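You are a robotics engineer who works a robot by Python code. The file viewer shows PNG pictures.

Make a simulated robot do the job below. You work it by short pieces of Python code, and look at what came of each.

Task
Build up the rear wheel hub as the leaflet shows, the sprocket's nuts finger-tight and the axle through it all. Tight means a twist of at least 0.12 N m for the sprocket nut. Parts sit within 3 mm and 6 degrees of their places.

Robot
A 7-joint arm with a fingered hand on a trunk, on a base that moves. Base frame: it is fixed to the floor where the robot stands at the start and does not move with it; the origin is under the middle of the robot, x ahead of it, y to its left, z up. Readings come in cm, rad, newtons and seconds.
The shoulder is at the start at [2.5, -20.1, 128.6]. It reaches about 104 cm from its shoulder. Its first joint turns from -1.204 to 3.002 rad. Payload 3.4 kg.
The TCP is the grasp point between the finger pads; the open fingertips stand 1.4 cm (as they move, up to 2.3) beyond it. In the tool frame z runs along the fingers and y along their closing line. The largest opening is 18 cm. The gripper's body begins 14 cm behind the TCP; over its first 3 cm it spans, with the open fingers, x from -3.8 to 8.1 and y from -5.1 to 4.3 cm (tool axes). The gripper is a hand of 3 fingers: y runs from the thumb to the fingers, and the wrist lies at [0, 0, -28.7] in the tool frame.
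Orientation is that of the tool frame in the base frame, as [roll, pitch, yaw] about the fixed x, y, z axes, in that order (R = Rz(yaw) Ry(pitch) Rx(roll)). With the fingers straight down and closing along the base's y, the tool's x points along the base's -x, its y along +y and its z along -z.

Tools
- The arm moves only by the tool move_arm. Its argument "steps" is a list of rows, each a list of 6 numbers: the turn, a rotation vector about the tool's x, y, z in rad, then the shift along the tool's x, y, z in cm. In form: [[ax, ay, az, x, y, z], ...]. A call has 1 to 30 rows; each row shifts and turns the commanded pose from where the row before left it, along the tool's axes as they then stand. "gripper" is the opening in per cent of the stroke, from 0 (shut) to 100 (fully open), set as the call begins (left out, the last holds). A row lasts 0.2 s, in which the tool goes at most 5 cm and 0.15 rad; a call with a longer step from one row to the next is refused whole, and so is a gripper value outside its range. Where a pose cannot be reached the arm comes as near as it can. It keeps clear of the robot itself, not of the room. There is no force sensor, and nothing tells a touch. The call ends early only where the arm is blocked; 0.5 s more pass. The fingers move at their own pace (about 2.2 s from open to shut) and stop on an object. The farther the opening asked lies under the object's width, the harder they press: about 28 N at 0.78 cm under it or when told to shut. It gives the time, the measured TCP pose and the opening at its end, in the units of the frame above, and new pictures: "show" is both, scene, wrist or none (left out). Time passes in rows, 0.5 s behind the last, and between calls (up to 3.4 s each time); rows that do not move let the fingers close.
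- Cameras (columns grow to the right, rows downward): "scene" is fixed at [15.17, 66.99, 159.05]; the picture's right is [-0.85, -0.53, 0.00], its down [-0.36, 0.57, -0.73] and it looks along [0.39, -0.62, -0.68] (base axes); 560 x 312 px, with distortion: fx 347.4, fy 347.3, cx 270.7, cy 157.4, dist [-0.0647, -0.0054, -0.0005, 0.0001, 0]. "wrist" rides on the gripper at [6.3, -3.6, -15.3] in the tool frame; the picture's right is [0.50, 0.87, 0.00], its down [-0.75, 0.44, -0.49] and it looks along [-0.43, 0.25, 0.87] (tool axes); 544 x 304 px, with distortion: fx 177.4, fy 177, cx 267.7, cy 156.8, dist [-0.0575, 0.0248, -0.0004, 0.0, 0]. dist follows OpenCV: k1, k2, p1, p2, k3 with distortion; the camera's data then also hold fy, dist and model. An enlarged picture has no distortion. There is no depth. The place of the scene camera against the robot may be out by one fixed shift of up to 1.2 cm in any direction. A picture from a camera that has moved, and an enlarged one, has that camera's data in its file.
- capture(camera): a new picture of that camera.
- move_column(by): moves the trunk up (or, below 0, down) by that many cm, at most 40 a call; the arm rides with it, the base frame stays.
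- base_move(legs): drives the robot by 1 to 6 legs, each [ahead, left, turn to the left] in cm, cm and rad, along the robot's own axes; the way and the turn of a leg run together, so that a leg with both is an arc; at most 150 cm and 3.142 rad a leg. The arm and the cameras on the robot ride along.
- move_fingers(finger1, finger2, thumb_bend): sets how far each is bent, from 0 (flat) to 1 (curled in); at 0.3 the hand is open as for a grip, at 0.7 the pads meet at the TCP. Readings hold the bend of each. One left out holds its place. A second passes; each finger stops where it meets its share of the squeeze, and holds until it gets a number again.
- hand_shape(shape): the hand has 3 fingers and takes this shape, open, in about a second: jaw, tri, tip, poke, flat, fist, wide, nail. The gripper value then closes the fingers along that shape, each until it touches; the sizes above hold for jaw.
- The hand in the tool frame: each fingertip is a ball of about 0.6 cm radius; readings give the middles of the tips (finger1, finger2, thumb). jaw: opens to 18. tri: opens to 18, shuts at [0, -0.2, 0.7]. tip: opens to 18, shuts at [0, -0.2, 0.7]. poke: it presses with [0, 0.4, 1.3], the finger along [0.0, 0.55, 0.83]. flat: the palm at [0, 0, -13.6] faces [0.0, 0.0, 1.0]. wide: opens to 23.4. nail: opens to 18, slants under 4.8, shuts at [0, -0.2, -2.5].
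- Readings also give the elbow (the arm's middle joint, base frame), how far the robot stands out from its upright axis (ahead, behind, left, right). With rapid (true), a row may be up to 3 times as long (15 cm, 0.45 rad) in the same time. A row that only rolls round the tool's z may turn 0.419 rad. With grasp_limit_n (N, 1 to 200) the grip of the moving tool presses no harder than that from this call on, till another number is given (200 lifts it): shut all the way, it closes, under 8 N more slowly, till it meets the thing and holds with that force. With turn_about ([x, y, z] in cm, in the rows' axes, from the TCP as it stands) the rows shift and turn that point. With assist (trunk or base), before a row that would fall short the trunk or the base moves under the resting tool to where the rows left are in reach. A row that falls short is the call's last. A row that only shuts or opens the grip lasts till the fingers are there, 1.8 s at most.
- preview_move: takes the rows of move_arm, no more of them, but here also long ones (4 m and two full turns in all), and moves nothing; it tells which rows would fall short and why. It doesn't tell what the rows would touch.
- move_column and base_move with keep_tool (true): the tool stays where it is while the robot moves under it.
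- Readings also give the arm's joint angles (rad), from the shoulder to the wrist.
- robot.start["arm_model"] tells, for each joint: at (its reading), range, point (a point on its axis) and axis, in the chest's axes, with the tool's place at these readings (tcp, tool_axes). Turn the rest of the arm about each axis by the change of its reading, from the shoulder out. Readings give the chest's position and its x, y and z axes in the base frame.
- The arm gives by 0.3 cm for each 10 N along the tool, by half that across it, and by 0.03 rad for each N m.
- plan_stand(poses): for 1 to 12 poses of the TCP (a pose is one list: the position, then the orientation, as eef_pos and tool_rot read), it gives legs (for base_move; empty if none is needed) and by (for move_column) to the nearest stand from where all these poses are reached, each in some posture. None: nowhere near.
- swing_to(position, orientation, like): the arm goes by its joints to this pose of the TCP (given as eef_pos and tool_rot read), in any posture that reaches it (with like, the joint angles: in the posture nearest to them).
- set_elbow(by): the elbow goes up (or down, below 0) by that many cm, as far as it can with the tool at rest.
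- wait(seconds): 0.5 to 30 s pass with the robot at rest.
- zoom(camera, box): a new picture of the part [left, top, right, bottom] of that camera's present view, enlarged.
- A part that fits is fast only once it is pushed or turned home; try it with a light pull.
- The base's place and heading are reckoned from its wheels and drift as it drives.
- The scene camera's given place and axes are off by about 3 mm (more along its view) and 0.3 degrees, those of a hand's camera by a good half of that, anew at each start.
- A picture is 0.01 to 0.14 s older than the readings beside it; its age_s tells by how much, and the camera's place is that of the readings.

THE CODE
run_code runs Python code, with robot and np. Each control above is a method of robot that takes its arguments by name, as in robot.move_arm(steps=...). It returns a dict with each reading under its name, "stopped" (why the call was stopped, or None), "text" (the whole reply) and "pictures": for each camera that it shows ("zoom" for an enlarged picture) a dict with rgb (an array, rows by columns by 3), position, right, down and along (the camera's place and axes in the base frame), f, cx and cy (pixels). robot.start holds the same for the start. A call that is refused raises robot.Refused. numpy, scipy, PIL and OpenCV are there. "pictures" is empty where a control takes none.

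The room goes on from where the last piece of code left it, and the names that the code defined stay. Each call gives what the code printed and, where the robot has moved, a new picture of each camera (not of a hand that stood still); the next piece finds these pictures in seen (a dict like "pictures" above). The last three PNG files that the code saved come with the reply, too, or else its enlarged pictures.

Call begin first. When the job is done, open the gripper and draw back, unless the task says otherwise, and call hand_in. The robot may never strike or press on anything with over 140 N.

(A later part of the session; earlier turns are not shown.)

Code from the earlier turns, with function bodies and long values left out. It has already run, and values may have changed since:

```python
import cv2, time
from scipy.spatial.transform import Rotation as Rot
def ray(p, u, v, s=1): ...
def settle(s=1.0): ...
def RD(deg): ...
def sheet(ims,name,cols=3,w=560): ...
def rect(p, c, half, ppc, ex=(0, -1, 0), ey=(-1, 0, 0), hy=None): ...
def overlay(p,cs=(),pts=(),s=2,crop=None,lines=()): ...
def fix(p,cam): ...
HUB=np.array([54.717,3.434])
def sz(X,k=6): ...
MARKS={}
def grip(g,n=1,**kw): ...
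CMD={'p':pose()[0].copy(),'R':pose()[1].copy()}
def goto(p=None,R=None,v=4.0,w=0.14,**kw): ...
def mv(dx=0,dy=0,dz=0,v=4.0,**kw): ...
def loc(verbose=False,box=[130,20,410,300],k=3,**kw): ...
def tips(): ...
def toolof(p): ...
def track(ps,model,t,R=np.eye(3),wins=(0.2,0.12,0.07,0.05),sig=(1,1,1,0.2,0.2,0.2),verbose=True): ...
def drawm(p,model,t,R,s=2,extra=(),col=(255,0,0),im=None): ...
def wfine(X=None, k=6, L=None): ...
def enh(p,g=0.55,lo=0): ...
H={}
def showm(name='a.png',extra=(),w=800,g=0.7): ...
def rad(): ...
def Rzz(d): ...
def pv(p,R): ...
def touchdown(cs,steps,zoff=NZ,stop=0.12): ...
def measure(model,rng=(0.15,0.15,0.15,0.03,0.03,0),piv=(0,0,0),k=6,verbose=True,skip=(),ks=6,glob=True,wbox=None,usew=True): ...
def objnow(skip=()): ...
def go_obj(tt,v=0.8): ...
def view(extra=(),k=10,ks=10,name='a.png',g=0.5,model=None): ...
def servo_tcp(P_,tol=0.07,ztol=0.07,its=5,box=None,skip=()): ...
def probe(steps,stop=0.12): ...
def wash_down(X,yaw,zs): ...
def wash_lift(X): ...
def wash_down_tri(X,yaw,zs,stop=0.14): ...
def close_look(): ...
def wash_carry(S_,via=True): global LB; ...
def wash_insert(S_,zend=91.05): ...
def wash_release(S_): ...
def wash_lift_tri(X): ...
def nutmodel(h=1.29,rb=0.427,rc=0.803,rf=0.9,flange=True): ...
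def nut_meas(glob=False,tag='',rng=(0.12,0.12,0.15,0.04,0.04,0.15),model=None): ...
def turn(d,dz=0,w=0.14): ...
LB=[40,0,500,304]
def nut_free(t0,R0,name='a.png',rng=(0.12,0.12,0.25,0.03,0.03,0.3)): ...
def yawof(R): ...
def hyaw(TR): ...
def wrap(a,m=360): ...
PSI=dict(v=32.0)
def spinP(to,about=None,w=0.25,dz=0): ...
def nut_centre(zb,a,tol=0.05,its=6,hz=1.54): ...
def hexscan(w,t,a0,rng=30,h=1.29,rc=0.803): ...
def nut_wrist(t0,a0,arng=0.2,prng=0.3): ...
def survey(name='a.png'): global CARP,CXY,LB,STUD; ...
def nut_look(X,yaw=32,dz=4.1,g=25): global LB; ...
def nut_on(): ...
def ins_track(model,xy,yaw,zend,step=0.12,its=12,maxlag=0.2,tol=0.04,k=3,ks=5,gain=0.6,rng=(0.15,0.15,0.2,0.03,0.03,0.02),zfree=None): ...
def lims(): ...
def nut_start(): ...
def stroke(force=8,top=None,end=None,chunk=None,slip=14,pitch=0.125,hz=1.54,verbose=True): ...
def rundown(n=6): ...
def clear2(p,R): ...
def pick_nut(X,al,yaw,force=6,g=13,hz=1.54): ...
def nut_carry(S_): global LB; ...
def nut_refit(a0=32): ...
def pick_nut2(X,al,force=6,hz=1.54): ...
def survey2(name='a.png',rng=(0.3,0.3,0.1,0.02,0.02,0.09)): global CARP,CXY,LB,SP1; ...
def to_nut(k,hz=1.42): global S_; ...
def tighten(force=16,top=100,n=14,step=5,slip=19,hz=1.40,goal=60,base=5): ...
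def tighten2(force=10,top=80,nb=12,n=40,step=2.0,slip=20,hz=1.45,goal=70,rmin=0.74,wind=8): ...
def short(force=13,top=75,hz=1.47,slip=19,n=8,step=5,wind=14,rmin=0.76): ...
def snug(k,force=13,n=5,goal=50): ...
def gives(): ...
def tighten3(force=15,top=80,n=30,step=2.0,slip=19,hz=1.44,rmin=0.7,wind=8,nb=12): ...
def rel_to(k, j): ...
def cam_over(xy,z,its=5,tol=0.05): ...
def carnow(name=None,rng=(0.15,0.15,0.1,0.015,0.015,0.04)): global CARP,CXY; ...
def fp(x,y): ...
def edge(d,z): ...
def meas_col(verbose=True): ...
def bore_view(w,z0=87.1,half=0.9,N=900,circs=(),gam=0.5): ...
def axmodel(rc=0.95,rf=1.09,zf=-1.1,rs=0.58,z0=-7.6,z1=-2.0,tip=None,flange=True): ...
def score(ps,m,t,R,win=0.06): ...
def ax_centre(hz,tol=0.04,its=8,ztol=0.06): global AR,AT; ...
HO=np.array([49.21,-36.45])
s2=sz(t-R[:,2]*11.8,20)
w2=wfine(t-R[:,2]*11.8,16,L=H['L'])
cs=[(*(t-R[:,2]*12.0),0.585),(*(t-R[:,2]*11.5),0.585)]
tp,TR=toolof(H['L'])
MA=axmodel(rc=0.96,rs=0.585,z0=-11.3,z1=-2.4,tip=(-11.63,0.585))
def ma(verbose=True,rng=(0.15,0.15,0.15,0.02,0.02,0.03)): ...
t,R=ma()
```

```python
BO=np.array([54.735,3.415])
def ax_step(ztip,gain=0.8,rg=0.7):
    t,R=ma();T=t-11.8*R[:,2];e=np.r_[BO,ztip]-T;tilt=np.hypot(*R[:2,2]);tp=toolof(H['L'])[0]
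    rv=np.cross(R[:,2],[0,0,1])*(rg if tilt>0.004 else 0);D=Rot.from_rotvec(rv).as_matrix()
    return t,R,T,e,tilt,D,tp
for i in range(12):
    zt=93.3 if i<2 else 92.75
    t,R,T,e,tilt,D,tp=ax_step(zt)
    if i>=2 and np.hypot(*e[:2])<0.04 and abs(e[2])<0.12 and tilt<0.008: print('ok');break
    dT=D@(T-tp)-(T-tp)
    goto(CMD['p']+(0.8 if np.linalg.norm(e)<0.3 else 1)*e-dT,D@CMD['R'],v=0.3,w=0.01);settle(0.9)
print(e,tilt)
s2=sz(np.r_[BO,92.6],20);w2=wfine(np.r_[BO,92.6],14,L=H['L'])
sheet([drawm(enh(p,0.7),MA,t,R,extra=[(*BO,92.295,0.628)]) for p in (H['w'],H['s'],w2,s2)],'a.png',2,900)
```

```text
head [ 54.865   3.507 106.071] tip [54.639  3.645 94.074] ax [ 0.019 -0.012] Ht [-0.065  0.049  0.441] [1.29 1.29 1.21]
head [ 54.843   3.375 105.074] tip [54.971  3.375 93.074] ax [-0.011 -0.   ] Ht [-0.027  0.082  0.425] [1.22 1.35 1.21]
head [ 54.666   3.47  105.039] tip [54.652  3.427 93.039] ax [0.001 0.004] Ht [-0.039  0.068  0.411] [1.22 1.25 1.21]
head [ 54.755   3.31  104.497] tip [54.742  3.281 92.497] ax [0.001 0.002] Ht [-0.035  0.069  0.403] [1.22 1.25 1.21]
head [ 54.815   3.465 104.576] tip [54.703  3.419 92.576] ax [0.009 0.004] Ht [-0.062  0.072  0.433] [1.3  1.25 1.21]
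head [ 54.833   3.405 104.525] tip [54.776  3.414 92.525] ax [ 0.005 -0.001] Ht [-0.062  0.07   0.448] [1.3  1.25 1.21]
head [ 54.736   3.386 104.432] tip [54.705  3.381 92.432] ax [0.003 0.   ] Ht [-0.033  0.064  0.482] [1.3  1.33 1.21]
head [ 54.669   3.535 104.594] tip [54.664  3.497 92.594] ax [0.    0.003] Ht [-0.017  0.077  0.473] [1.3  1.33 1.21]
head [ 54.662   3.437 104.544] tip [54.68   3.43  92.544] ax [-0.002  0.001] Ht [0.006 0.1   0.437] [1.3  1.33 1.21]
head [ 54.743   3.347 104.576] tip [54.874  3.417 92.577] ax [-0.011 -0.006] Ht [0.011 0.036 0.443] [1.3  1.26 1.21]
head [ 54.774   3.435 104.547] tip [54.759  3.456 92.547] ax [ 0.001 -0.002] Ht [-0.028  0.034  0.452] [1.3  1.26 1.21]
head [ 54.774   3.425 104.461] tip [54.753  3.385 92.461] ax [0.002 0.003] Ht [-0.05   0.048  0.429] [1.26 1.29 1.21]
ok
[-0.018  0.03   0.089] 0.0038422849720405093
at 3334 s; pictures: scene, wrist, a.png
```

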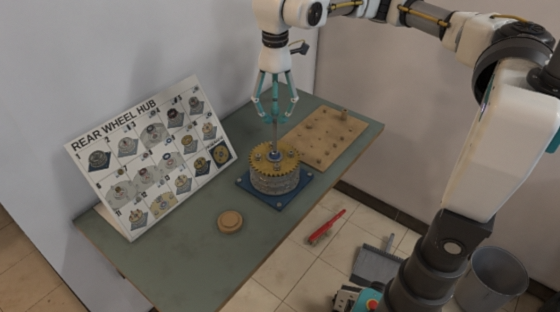

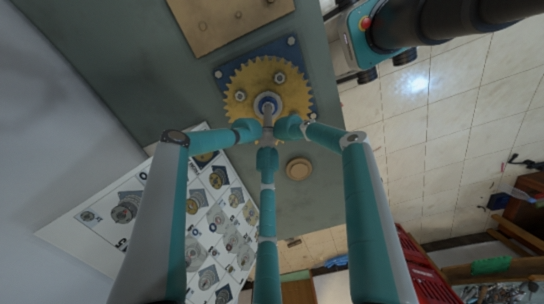

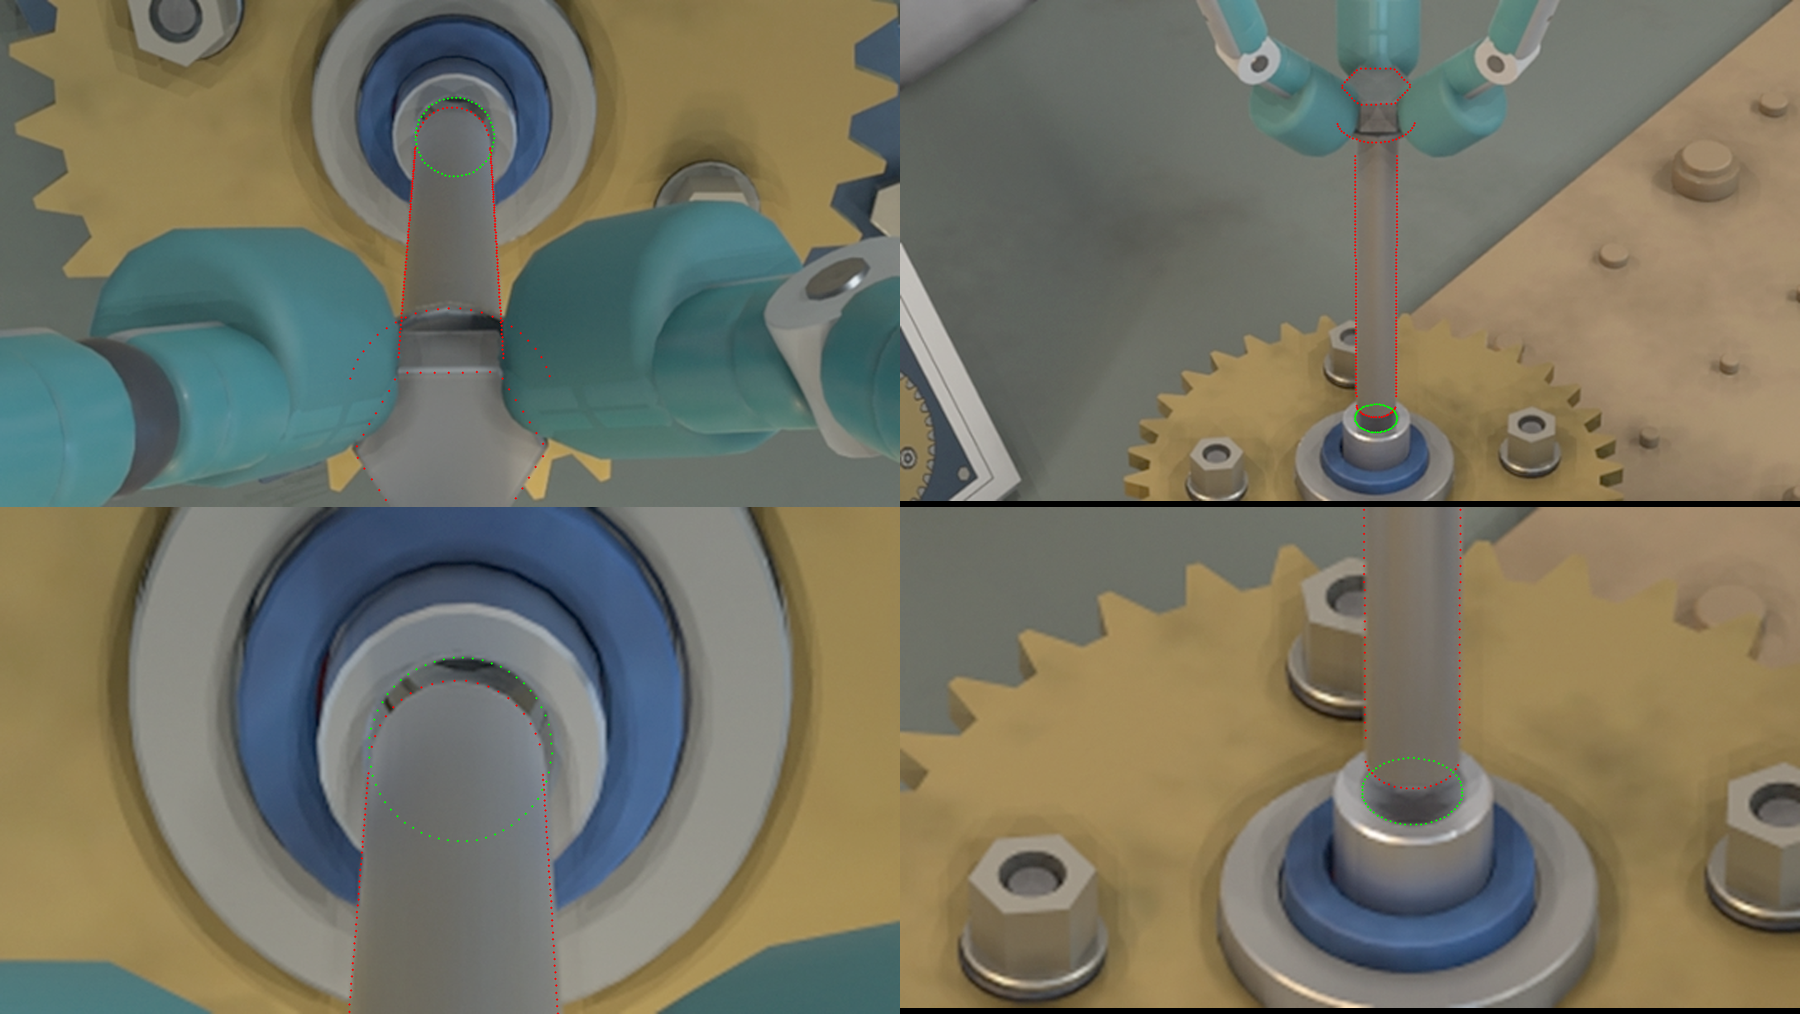

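```python
def ax_meas(zprev):
    global MA
    vis=zprev-92.6
    MA=axmodel(rc=0.96,rs=0.585,z0=-min(11.3,max(vis,2.9)),z1=-2.4,tip=(-11.63,0.585) if zprev-11.63>92.45 else None)
    if vis<3.0: MA=[f for f in MA if f[0]!='s']
    H['cen']=(0,0,-min(6,vis/2));k=6;ks=6 if vis>7 else 9
    sg=0.02 if vis>3 else 0.003
    t,R=measure(MA,rng=(0.15,0.15,0.2,sg,sg,0.03),k=k,ks=ks,glob=False,verbose=False);return t,R
def ax_feed(zend,step,its=15,maxlag=0.2,tgt=None):
    tgt=BO if tgt is None else tgt
    t,R=ax_meas(H['wt'][2]);e0=LAG.setdefault('e0',t[2]-CMD['p'][2])
    for i in range(its):
        lag=t[2]-CMD['p'][2]-e0;T=t-11.8*R[:,2];tin=t[2]-11.63<92.1
        e=tgt-(t[:2] if tin else T[:2])
        print('%d head'%i,t,'tip z %.2f'%(t[2]-12),'e',e,'ax',R[:2,2],'lag %.2f'%lag,'Ht',H['t'],'r %.2f'%rad().mean())
        if t[2]<zend+0.05: return True
        if lag>maxlag: return False
        dz=-min(step,t[2]-zend+0.02) if np.hypot(*e)<(0.2 if tin else 0.08) else 0
        mv(*(0.6*e),dz,v=0.25);settle(0.5);t,R=ax_meas(t[2]+dz)
    return None
LAG={}
print(ax_feed(103.0,0.22,its=14));showm(extra=[(*BO,92.295,0.628)])
```

```text
0 head [ 54.776   3.427 104.46 ] tip z 92.46 e [-0.018  0.03 ] ax [0.002 0.004] lag 0.00 Ht [-0.051  0.05   0.431] r 1.25
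1 head [ 54.752   3.508 104.252] tip z 92.25 e [ 0.039 -0.039] ax [0.005 0.005] lag 0.01 Ht [-0.06   0.052  0.451] r 1.25
2 head [ 54.787   3.408 103.967] tip z 91.97 e [0.002 0.058] ax [0.005 0.004] lag -0.05 Ht [-0.06   0.052  0.448] r 1.25
3 head [ 54.81    3.517 103.786] tip z 91.79 e [ 0.032 -0.031] ax [0.009 0.006] lag -0.01 Ht [-0.064  0.055  0.432] r 1.28
4 head [ 54.765   3.431 103.639] tip z 91.64 e [-0.03  -0.016] ax [0.007 0.005] lag 0.06 Ht [-0.058  0.052  0.415] r 1.28
5 head [ 54.77    3.489 103.381] tip z 91.38 e [-0.035 -0.074] ax [0.007 0.004] lag 0.02 Ht [-0.039  0.047  0.428] r 1.28
6 head [ 54.651   3.361 103.167] tip z 91.17 e [0.084 0.054] ax [-0.004  0.011] lag 0.03 Ht [0.009 0.056 0.451] r 1.26
7 head [ 54.7     3.323 103.018] tip z 91.02 e [0.035 0.092] ax [-0.007 -0.003] lag 0.06 Ht [0.011 0.049 0.42 ] r 1.22
True
at 3342 s; pictures: scene, wrist, a.png
```

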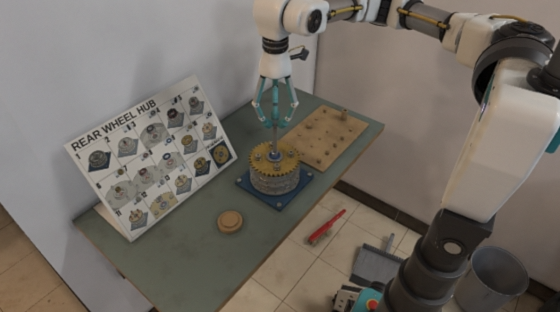

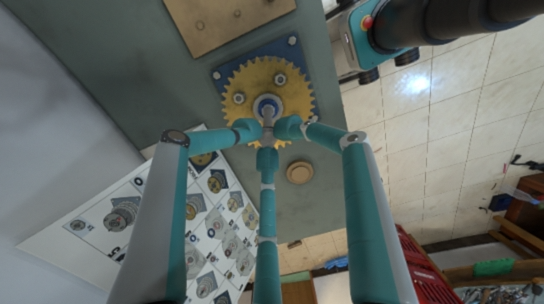

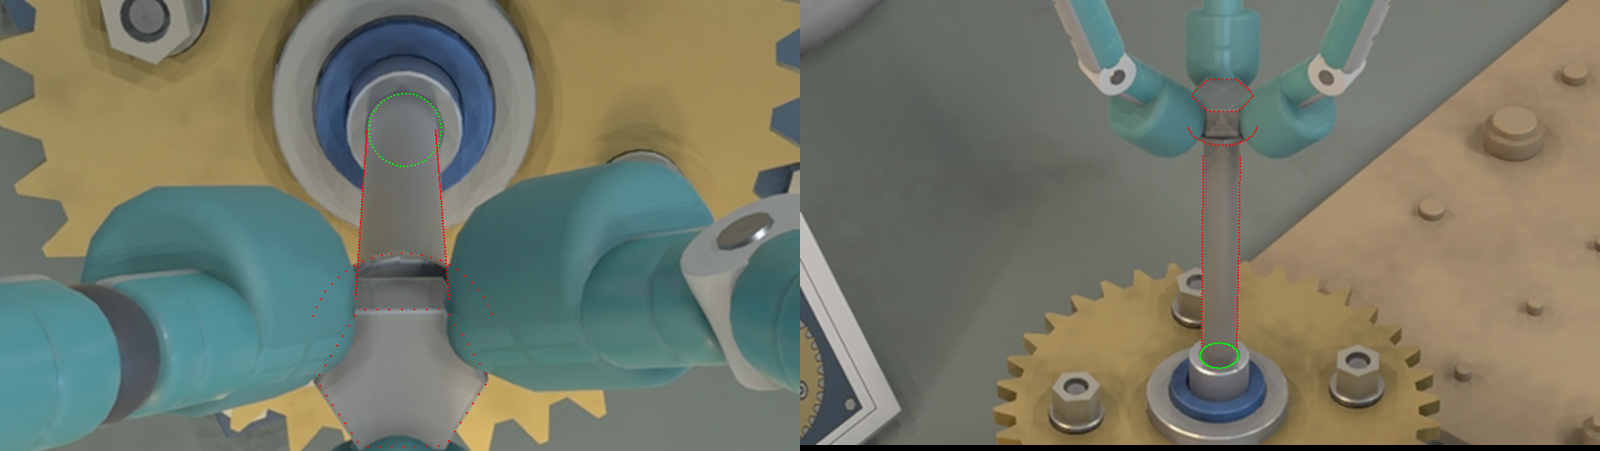

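```python
print(ax_feed(99.4,0.25,its=24,tgt=np.array([54.75,3.43])));showm(extra=[(*BO,92.295,0.628)])
```

```text
0 head [ 54.702   3.323 103.015] tip z 91.02 e [0.048 0.107] ax [-0.007 -0.003] lag 0.06 Ht [0.009 0.048 0.424] r 1.22
1 head [ 54.754   3.438 102.719] tip z 90.72 e [-0.004 -0.008] ax [-0.001  0.004] lag 0.02 Ht [-0.019  0.051  0.433] r 1.22
2 head [ 54.809   3.494 102.451] tip z 90.45 e [-0.059 -0.064] ax [0.002 0.006] lag -0.00 Ht [-0.036  0.054  0.408] r 1.22
3 head [ 54.732   3.424 102.245] tip z 90.25 e [0.018 0.006] ax [-0.006  0.006] lag 0.04 Ht [-0.047  0.074  0.448] r 1.26
4 head [ 54.761   3.487 102.05 ] tip z 90.05 e [-0.011 -0.057] ax [-0.002  0.007] lag 0.10 Ht [-0.05   0.073  0.449] r 1.26
5 head [ 54.771   3.453 101.772] tip z 89.77 e [-0.021 -0.023] ax [-0.004  0.006] lag 0.07 Ht [-0.023  0.067  0.448] r 1.26
6 head [ 54.769   3.469 101.49 ] tip z 89.49 e [-0.019 -0.039] ax [-0.003  0.006] lag 0.04 Ht [-0.047  0.065  0.427] r 1.26
7 head [ 54.735   3.363 101.333] tip z 89.33 e [0.015 0.067] ax [-0.005  0.001] lag 0.13 Ht [-0.001  0.067  0.461] r 1.26
8 head [ 54.809   3.419 101.009] tip z 89.01 e [-0.059  0.011] ax [0.002 0.002] lag 0.06 Ht [-0.046  0.067  0.434] r 1.26
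9 head [ 54.741   3.354 100.821] tip z 88.82 e [0.009 0.076] ax [-0.003 -0.004] lag 0.12 Ht [-0.048  0.067  0.432] r 1.26
10 head [ 54.796   3.408 100.49 ] tip z 88.49 e [-0.046  0.022] ax [ 0.    -0.002] lag 0.04 Ht [-0.04   0.055  0.402] r 1.26
11 head [ 54.754   3.456 100.269] tip z 88.27 e [-0.004 -0.026] ax [-0.003  0.005] lag 0.07 Ht [-0.038  0.058  0.433] r 1.24
12 head [54.704  3.42  99.969] tip z 87.97 e [0.046 0.01 ] ax [-0.008  0.004] lag 0.02 Ht [0.008 0.057 0.453] r 1.24
13 head [54.747  3.379 99.721] tip z 87.72 e [0.003 0.051] ax [-0.003 -0.002] lag 0.02 Ht [0.017 0.051 0.426] r 1.24
14 head [54.768  3.451 99.459] tip z 87.46 e [-0.018 -0.021] ax [-0.001  0.003] lag 0.01 Ht [-0.001  0.055  0.434] r 1.24
15 head [54.809  3.482 99.458] tip z 87.46 e [-0.059 -0.052] ax [0.006 0.008] lag 0.08 Ht [-0.051  0.064  0.44 ] r 1.24
16 head [54.717  3.46  99.303] tip z 87.30 e [ 0.033 -0.03 ] ax [-0.002  0.008] lag 0.01 Ht [-0.007  0.065  0.465] r 1.24
True
at 3361 s; pictures: scene, wrist, a.png
```

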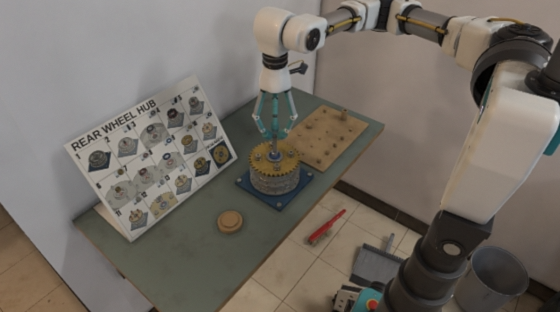

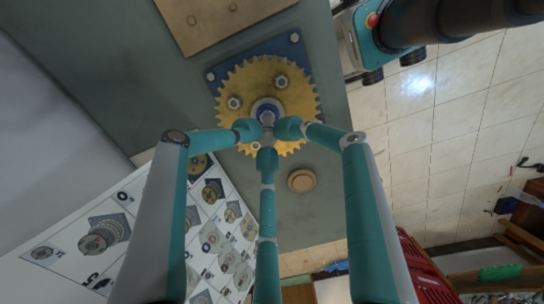

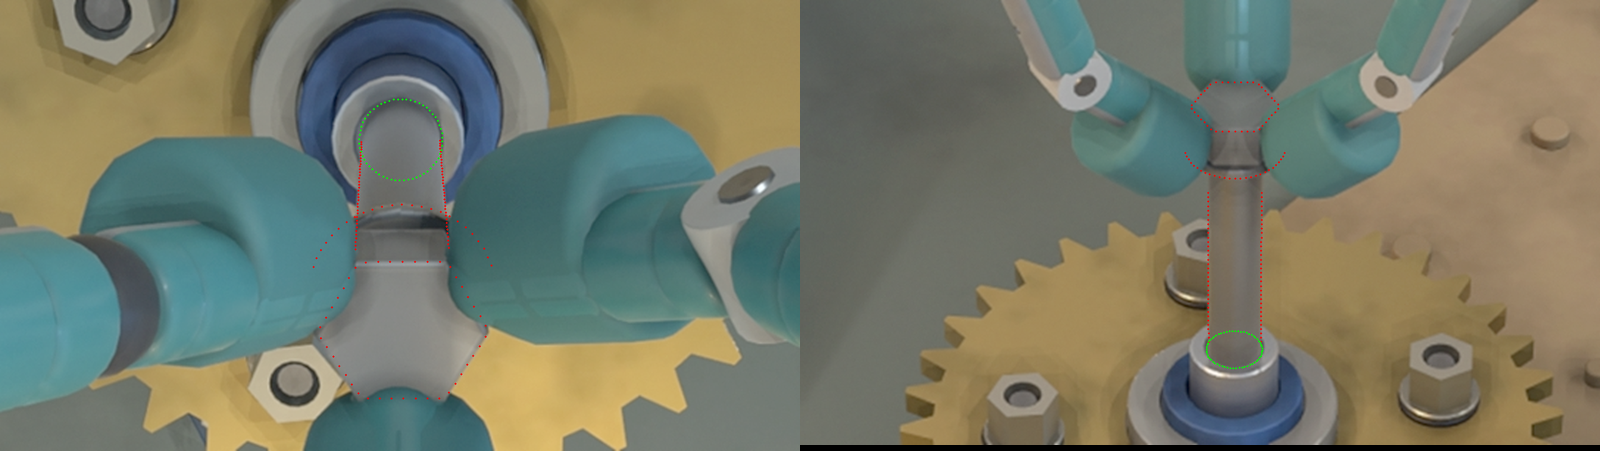

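```python
ok=ax_feed(97.9,0.2,its=12,tgt=np.array([54.78,3.43]));print(ok)
if ok: ok=ax_feed(95.6,0.3,its=12,tgt=np.array([54.74,3.43]));print(ok)
showm(extra=[(*BO,92.295,0.628)])
```

```text
0 head [54.717  3.459 99.305] tip z 87.31 e [ 0.063 -0.029] ax [-0.003  0.008] lag 0.01 Ht [-0.005  0.064  0.462] r 1.24
1 head [54.77   3.427 99.155] tip z 87.16 e [0.01  0.003] ax [0.001 0.003] lag 0.06 Ht [-0.005  0.058  0.445] r 1.24
2 head [54.736  3.415 98.952] tip z 86.95 e [0.044 0.015] ax [-0.003 -0.002] lag 0.06 Ht [0.005 0.052 0.42 ] r 1.24
3 head [54.736  3.4   98.845] tip z 86.84 e [0.044 0.03 ] ax [-0.001  0.001] lag 0.15 Ht [-0.005  0.052  0.428] r 1.24
4 head [54.814  3.453 98.643] tip z 86.64 e [-0.034 -0.023] ax [0.006 0.001] lag 0.15 Ht [-0.018  0.057  0.444] r 1.24
5 head [54.707  3.406 98.369] tip z 86.37 e [0.073 0.024] ax [-0.001 -0.001] lag 0.07 Ht [-0.016  0.056  0.441] r 1.24
6 head [54.755  3.377 98.226] tip z 86.23 e [0.025 0.053] ax [ 0.002 -0.003] lag 0.13 Ht [-0.005  0.052  0.429] r 1.24
7 head [54.775  3.449 97.958] tip z 85.96 e [ 0.005 -0.019] ax [0.003 0.004] lag 0.06 Ht [-0.01   0.062  0.464] r 1.24
8 head [54.761  3.428 97.891] tip z 85.89 e [0.019 0.002] ax [0.001 0.   ] lag 0.07 Ht [-0.013  0.061  0.451] r 1.24
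True
0 head [54.751  3.424 97.891] tip z 85.89 e [-0.011  0.006] ax [-0.001 -0.001] lag 0.07 Ht [-0.003  0.062  0.45 ] r 1.24
1 head [54.811  3.445 97.566] tip z 85.57 e [-0.071 -0.015] ax [0.006 0.007] lag 0.05 Ht [-0.004  0.065  0.468] r 1.24
2 head [54.755  3.513 97.274] tip z 85.27 e [-0.015 -0.083] ax [0.005 0.012] lag 0.06 Ht [-0.052  0.067  0.452] r 1.24
3 head [54.762  3.42  96.967] tip z 84.97 e [-0.022  0.01 ] ax [0.006 0.01 ] lag 0.05 Ht [-0.035  0.071  0.469] r 1.24
4 head [54.752  3.407 96.664] tip z 84.66 e [-0.012  0.023] ax [0.007 0.004] lag 0.05 Ht [-0.034  0.066  0.46 ] r 1.26
5 head [54.743  3.401 96.307] tip z 84.31 e [-0.003  0.029] ax [ 0.01  -0.004] lag -0.01 Ht [-0.023  0.063  0.471] r 1.26
6 head [54.739  3.466 96.157] tip z 84.16 e [ 0.001 -0.036] ax [ 0.015 -0.011] lag 0.14 Ht [-0.015  0.064  0.473] r 1.26
7 head [54.773  3.419 95.828] tip z 83.83 e [-0.033  0.011] ax [ 0.025 -0.023] lag 0.11 Ht [-0.056  0.062  0.474] r 1.24
8 head [54.786  3.494 95.582] tip z 83.58 e [-0.046 -0.064] ax [ 0.025 -0.023] lag 0.11 Ht [-0.071  0.063  0.459] r 1.24
True
at 3379 s; pictures: scene, wrist, a.png
```

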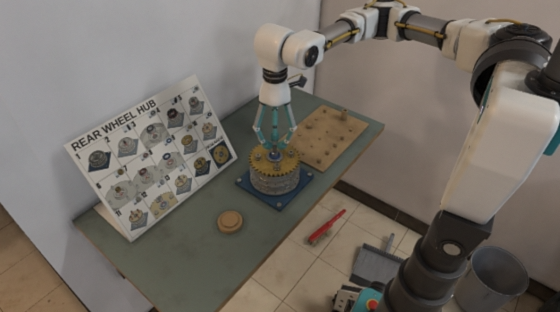

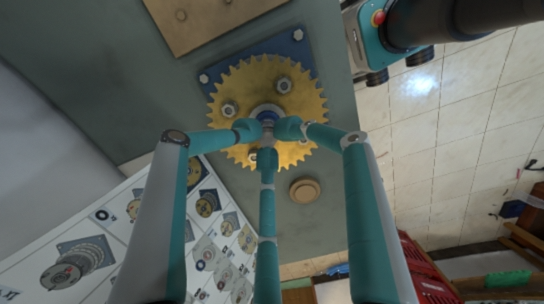

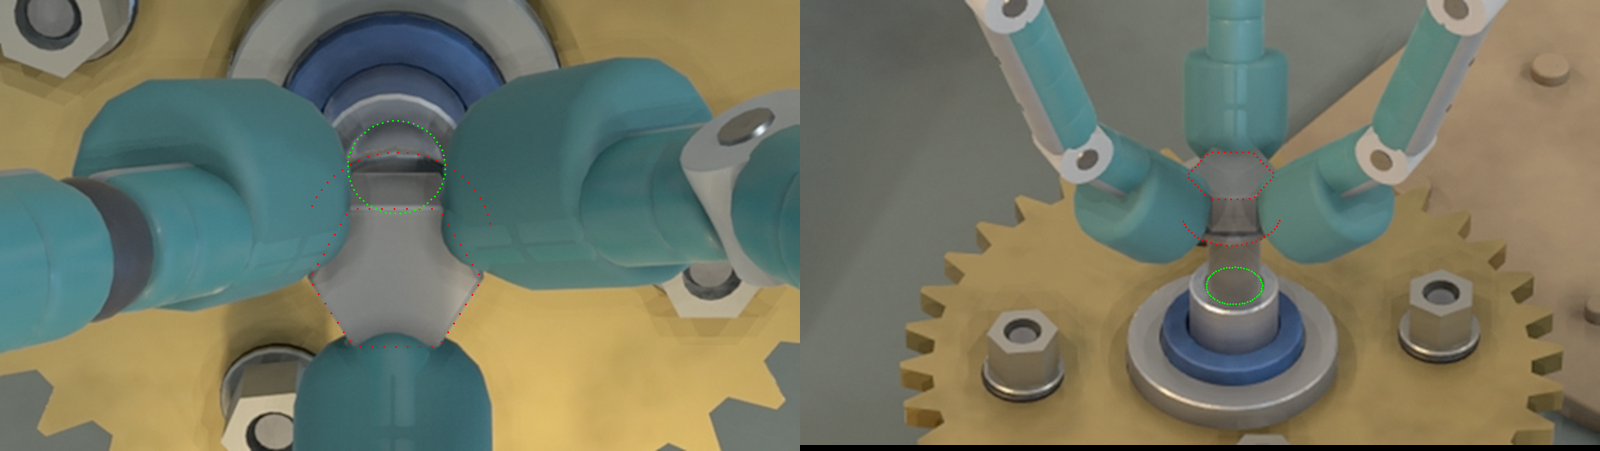

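```python
tp,TR=toolof(H['L']);H['R']=TR.T@Rzz(yawof(H['wR']))
ok=ax_feed(93.42,0.2,its=18,tgt=np.array([54.74,3.43]),maxlag=0.24);print(ok)
showm(extra=[(*BO,92.295,0.985)])
```

```text
0 head [54.771  3.487 95.599] tip z 83.60 e [-0.031 -0.057] ax [-0. -0.] lag 0.13 Ht [-0.056  0.064  0.441] r 1.24
1 head [54.801  3.391 95.42 ] tip z 83.42 e [-0.061  0.039] ax [ 0.001 -0.001] lag 0.15 Ht [-0.041  0.07   0.45 ] r 1.24
2 head [54.695  3.39  95.173] tip z 83.17 e [0.045 0.04 ] ax [-0.    -0.001] lag 0.10 Ht [-0.01   0.065  0.435] r 1.24
3 head [54.685  3.388 94.996] tip z 83.00 e [0.055 0.042] ax [-0.001 -0.001] lag 0.13 Ht [0.006 0.061 0.43 ] r 1.28
4 head [54.677  3.439 94.724] tip z 82.72 e [ 0.063 -0.009] ax [ 0. -0.] lag 0.05 Ht [0.028 0.062 0.451] r 1.28
5 head [54.767  3.409 94.525] tip z 82.53 e [-0.027  0.021] ax [ 0. -0.] lag 0.05 Ht [-0.012  0.028  0.488] r 1.30
6 head [54.718  3.443 94.289] tip z 82.29 e [ 0.022 -0.013] ax [ 0.001 -0.   ] lag 0.02 Ht [-0.025  0.027  0.498] r 1.29
7 head [54.747  3.38  94.102] tip z 82.10 e [-0.007  0.05 ] ax [ 0.001 -0.   ] lag 0.03 Ht [-0.033  0.029  0.498] r 1.29
8 head [54.765  3.431 93.836] tip z 81.84 e [-0.025 -0.001] ax [ 0.001 -0.   ] lag -0.03 Ht [-0.029  0.031  0.505] r 1.29
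9 head [54.795  3.413 93.689] tip z 81.69 e [-0.055  0.017] ax [ 0. -0.] lag 0.02 Ht [-0.02   0.027  0.483] r 1.29
10 head [54.732  3.44  93.544] tip z 81.54 e [ 0.008 -0.01 ] ax [-0. -0.] lag 0.07 Ht [-0.045  0.004  0.47 ] r 1.26
11 head [54.742  3.473 93.454] tip z 81.45 e [-0.002 -0.043] ax [0. 0.] lag 0.13 Ht [-0.036 -0.004  0.457] r 1.26
True
at 3391 s; pictures: scene, wrist, a.png
```

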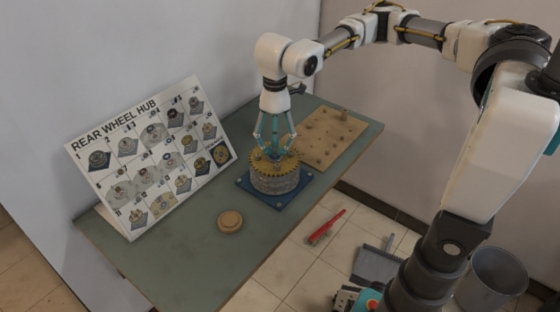

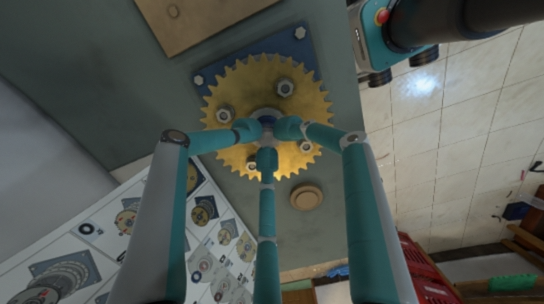

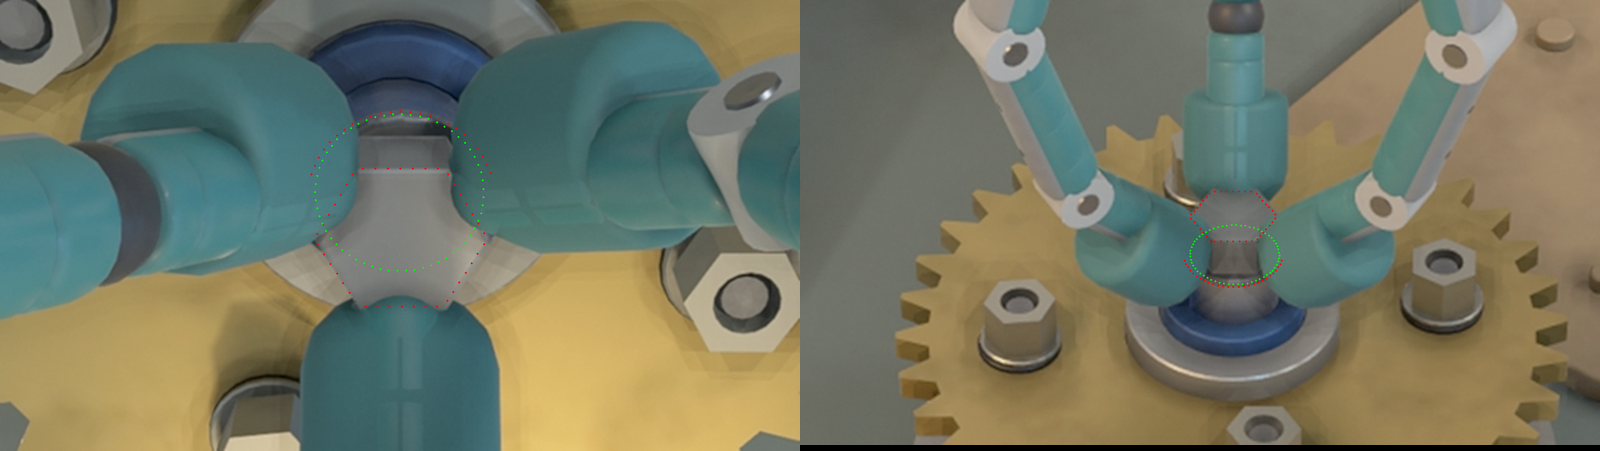

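```python
for i in range(2):
    mv(dz=-0.15,v=0.2);settle(0.6);t,R=ax_meas(H['wt'][2]);print(t,'lag %.2f'%(t[2]-CMD['p'][2]-LAG['e0']),H['t'],rad(),'%.1f'%yawof(R))
mv(dz=0.25,v=0.2);settle(0.5)
z1=robot.zoom(camera='scene',box=[196,135,250,171])['pictures']['zoom'];z2=robot.zoom(camera='scene',box=[100,170,190,235])['pictures']['zoom']
sheet([enh(z1,0.7)['rgb'],enh(z2,0.8)['rgb']],'a.png',2,900)
print([ (k,np.round(MARKS[k][0] if isinstance(MARKS[k],(tuple,list)) else MARKS[k].get('X'),2)) for k in ('L0','L10','L20','L30','L40','L54')])
```

```text
[54.738  3.458 93.445] lag 0.27 [-0.043 -0.017  0.431] [1.25 1.32 1.21] 31.9
[54.741  3.463 93.443] lag 0.42 [-0.034 -0.033  0.371] [1.25 1.32 1.21] 32.2
[('L0', array([81.15, 24.85, 95.31])), ('L10', array([78.06, 13.05, 92.15])), ('L20', array([75.48, 22.28, 85.99])), ('L30', array([74.11, 14.46, 85.09])), ('L40', array([73.6 , 13.45, 84.38])), ('L54', array([74.47, 26.78, 83.41]))]
at 3394 s; pictures: scene, wrist, a.png
```

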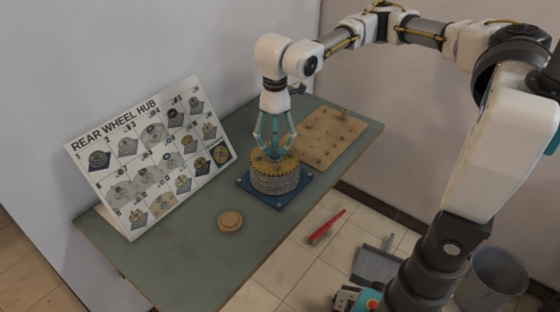

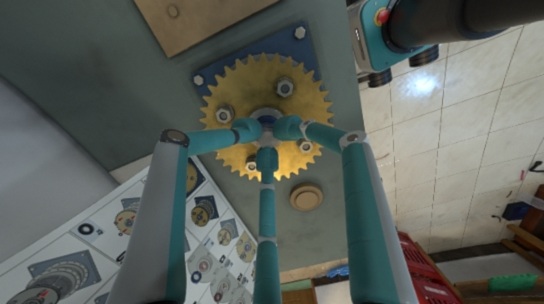

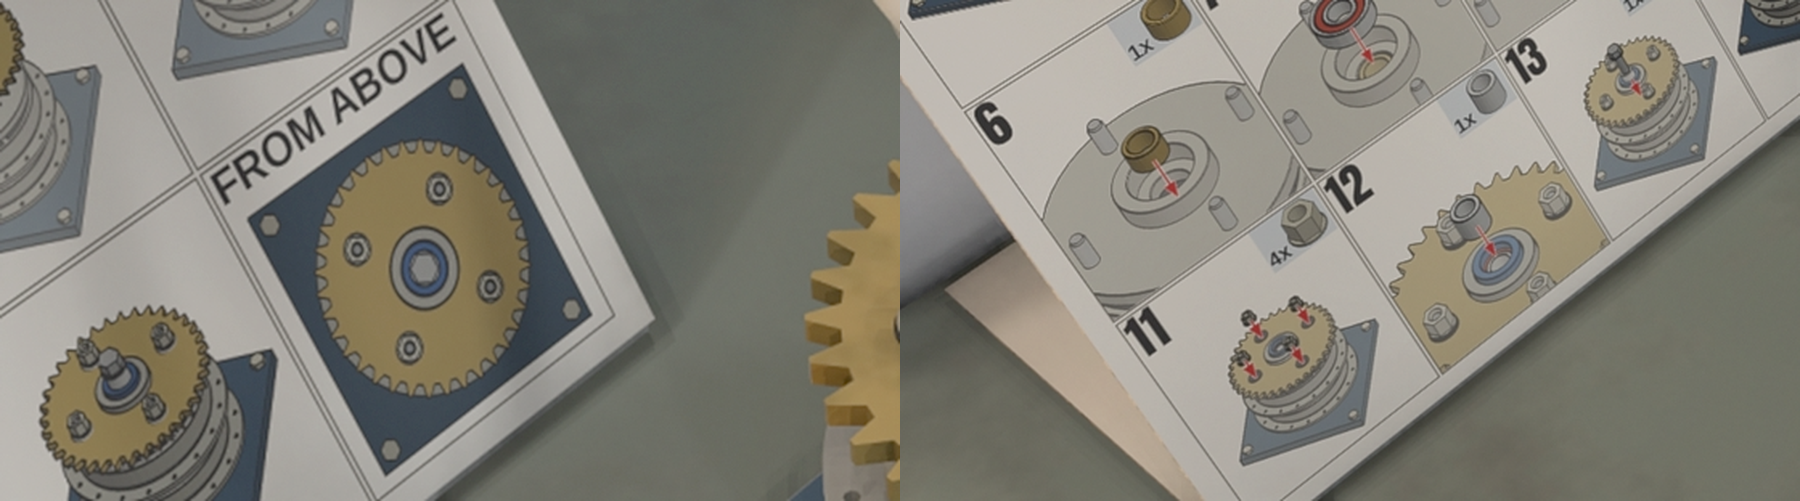

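```python
L=loc(box=LB);ims=[]
def mk(k): 
    m=MARKS[k];return np.array(m[0] if isinstance(m,(tuple,list)) else m.get('X'))
for k in ('b1','b2','b3','b4'):
    X=mk(k);print(k,X)
for k in ('b1','b2','b3','b4'):
    X=mk(k)
    try:
        w=wfine(X,12,L=L);im,toW=rect(enh(w,0.7),X,1.2,180)
        for a in np.radians(-6.3+60*np.arange(6)):
            cv2.circle(im,(int(215.5-0.85*180*np.sin(a)),int(215.5-0.85*180*np.cos(a))),3,(255,0,0),-1)
        ims.append(im)
    except Exception as e: print(k,str(e)[:60])
# leaflet picture, rectified on the leaflet's plane
P=np.array([mk('L%d'%i) for i in range(55)]);c=P.mean(0);n=np.linalg.svd(P-c)[2][2]
zz=fix(robot.zoom(camera='scene',box=[204,138,240,168])['pictures']['zoom'],'scene');o,d=ray(zz,zz['rgb'].shape[1]/2,zz['rgb'].shape[0]/2);X=o+d*((c-o)@n)/(d@n)
ex=np.cross([0,0,1],n);ex/=np.linalg.norm(ex);ex*=-np.sign(ex[1]);ey=np.cross(n,ex);ey*=-np.sign(ey[2])
im,_=rect(enh(zz,0.7),X,4.2,52,ex=ex,ey=ey);ims.append(im)
sheet(ims,'a.png',3,600)
```

```text
b1 [63.164 10.172 81.886]
b2 [46.34  -3.482 81.872]
b3 [47.98  11.908 81.871]
b4 [61.458 -5.014 81.88 ]
at 3394 s; pictures: a.png
```

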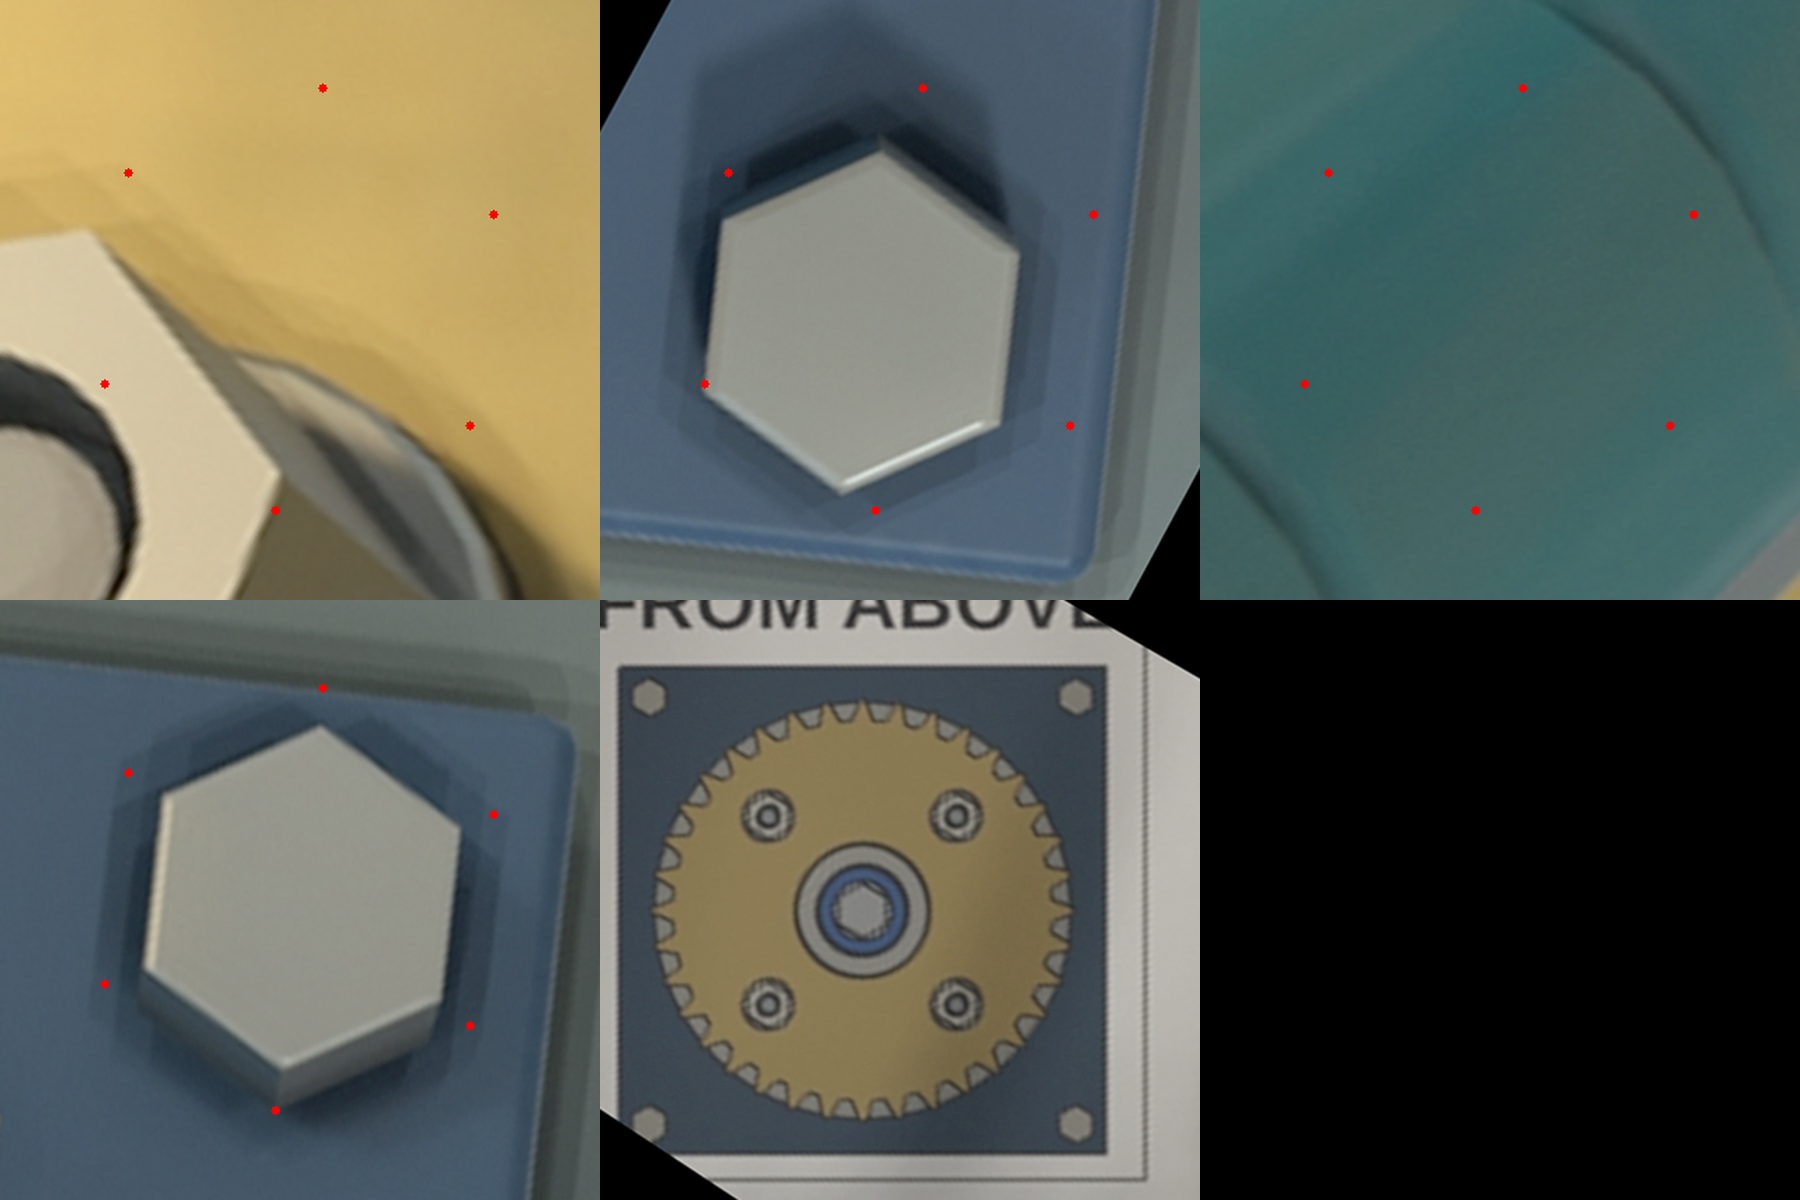

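```python
spinP(53.9,w=0.04);settle(0.6);t,R=ax_meas(93.44);print(t,'%.1f'%yawof(R),rad(),'lag %.2f'%(t[2]-CMD['p'][2]-LAG['e0']))
mv(dz=-0.15,v=0.2);settle(0.6);t,R=ax_meas(93.44);print(t,'%.1f'%yawof(R),rad(),'lag %.2f'%(t[2]-CMD['p'][2]-LAG['e0']))
mv(dz=0.15,v=0.2);grip(15);settle(1.2);mv(dz=3.0,v=0.8);settle(0.6)
goto([54.9,3.8,97.0],RD(32),v=1.5,w=0.1,gripper=70);PSI['v']=32;settle(1.5)
L=loc(box=LB);w=wfine(np.r_[BO,92.8],8,L=L);s=sz(np.r_[BO,92.3],14)
m=[f for f in axmodel(rc=0.96,rs=0.585) if f[0]!='s'];t,R=track([w,s],m,np.r_[t[:2],93.44],Rzz(53.7),wins=(0.12,0.06,0.04),sig=(0.1,0.1,0.1,0.005,0.005,0.08))
sheet([drawm(enh(p,0.7),m,t,R) for p in (w,s)]+[enh(p,0.7)['rgb'] for p in (w,s)],'a.png',2,900)
```

```text
[54.679  3.416 93.572] 53.5 [1.25 1.32 1.26] lag 0.30
[54.701  3.412 93.56 ] 53.1 [1.25 1.32 1.26] lag 0.43
track t [54.714  3.434 93.567] axis [ 0. -0.  1.] tilt 0.0 yaw 53.8 [(63, 44), (65, 51)]
at 3406 s; pictures: scene, wrist, a.png
```

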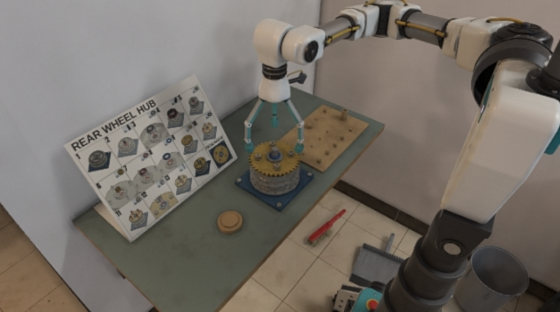

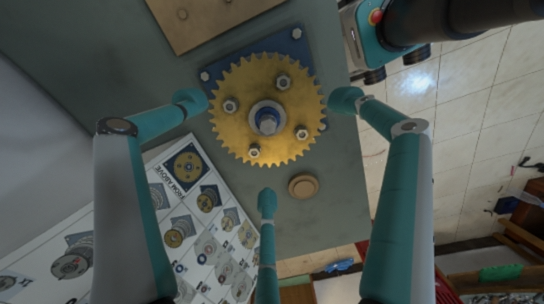

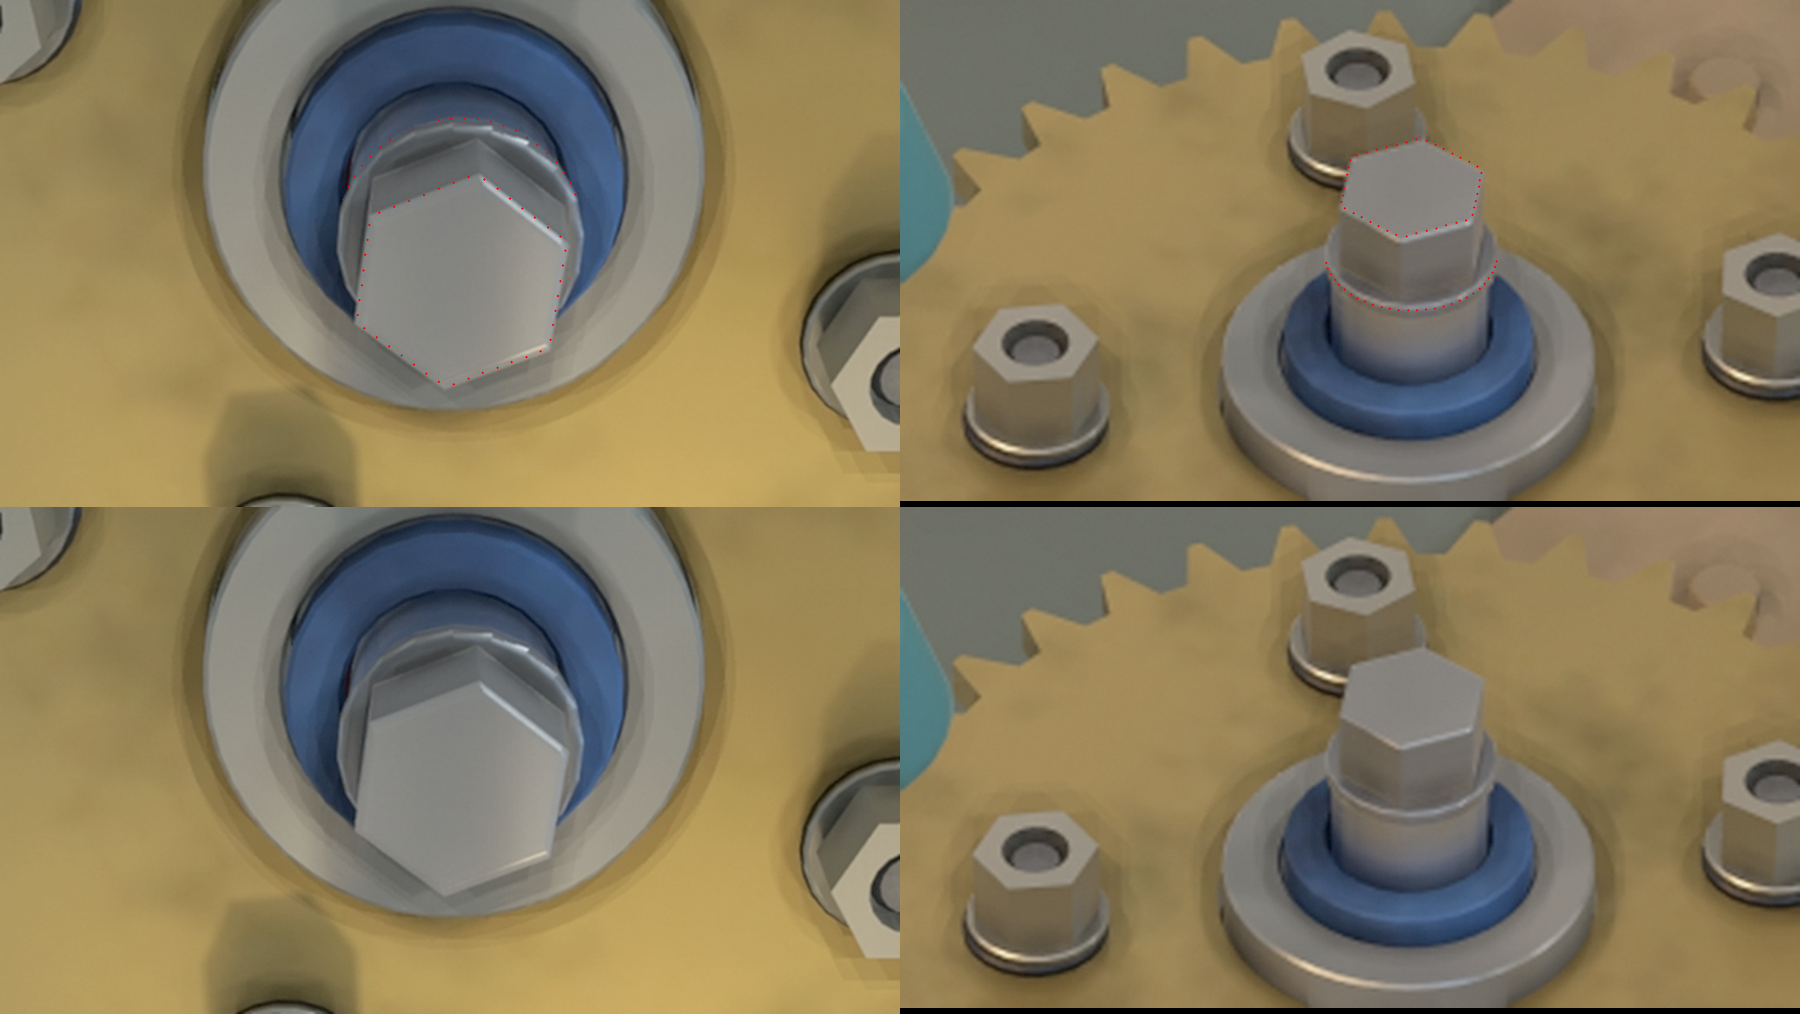

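```python
def axtop():
    L=loc(box=LB);w=wfine(np.r_[BO,92.8],8,L=L);s=sz(np.r_[BO,92.3],14)
    m=[f for f in axmodel(rc=0.97,rs=0.585,flange=False) if f[0]!='s'];t,R=track([w,s],m,np.r_[54.714,3.434,93.55],Rzz(53.7),wins=(0.12,0.06,0.04),sig=(0.1,0.1,0.1,0.005,0.005,0.08));return t,R,w,s,m
axtop()
grip(0,grasp_limit_n=10);settle(2.0);servo_tcp([54.714,3.434,95.6],0.08,0.1,4);print(rad(),tips()[:,2])
e0=toolof(loc(box=LB))[0][2]-CMD['p'][2]
for i in range(6):
    mv(dz=-0.2,v=0.2);settle(0.5);tp=toolof(loc(box=LB))[0];print(tp,'lag %.2f'%(tp[2]-CMD['p'][2]-e0),tips()[:,2])
    if tp[2]-CMD['p'][2]-e0>0.4: break
mv(dz=2.5,v=0.8);goto([54.9,3.8,97.0],RD(32),v=1.5,gripper=70);settle(2.0)
t,R,w,s,m=axtop();sheet([drawm(enh(p,0.7),m,t,R) for p in (w,s)],'a.png',2,900)
```

```text
track t [54.72   3.45  93.548] axis [ 0.001 -0.     1.   ] tilt 0.0 yaw 53.3 [(42, 41), (41, 29)]
  servo_tcp 3 err [ 0.037 -0.013  0.032] n 36 zaxis [-0.001  0.006 -1.   ]
[0.5  0.7  0.34] [0.84 0.71 0.65]
[54.668  3.446 95.446] lag 0.08 [0.84 0.71 0.65]
[54.699  3.421 95.215] lag 0.05 [0.84 0.71 0.65]
[54.685  3.44  95.02 ] lag 0.05 [0.84 0.71 0.65]
[54.637  3.437 94.934] lag 0.17 [0.67 0.62 0.65]
[54.65   3.421 94.919] lag 0.35 [0.67 0.62 0.65]
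[54.663  3.438 94.892] lag 0.52 [0.67 0.62 0.65]
track t [54.744  3.465 93.549] axis [ 0.001 -0.     1.   ] tilt 0.0 yaw 53.2 [(42, 38), (39, 29)]
at 3428 s; pictures: scene, wrist, a.png
```

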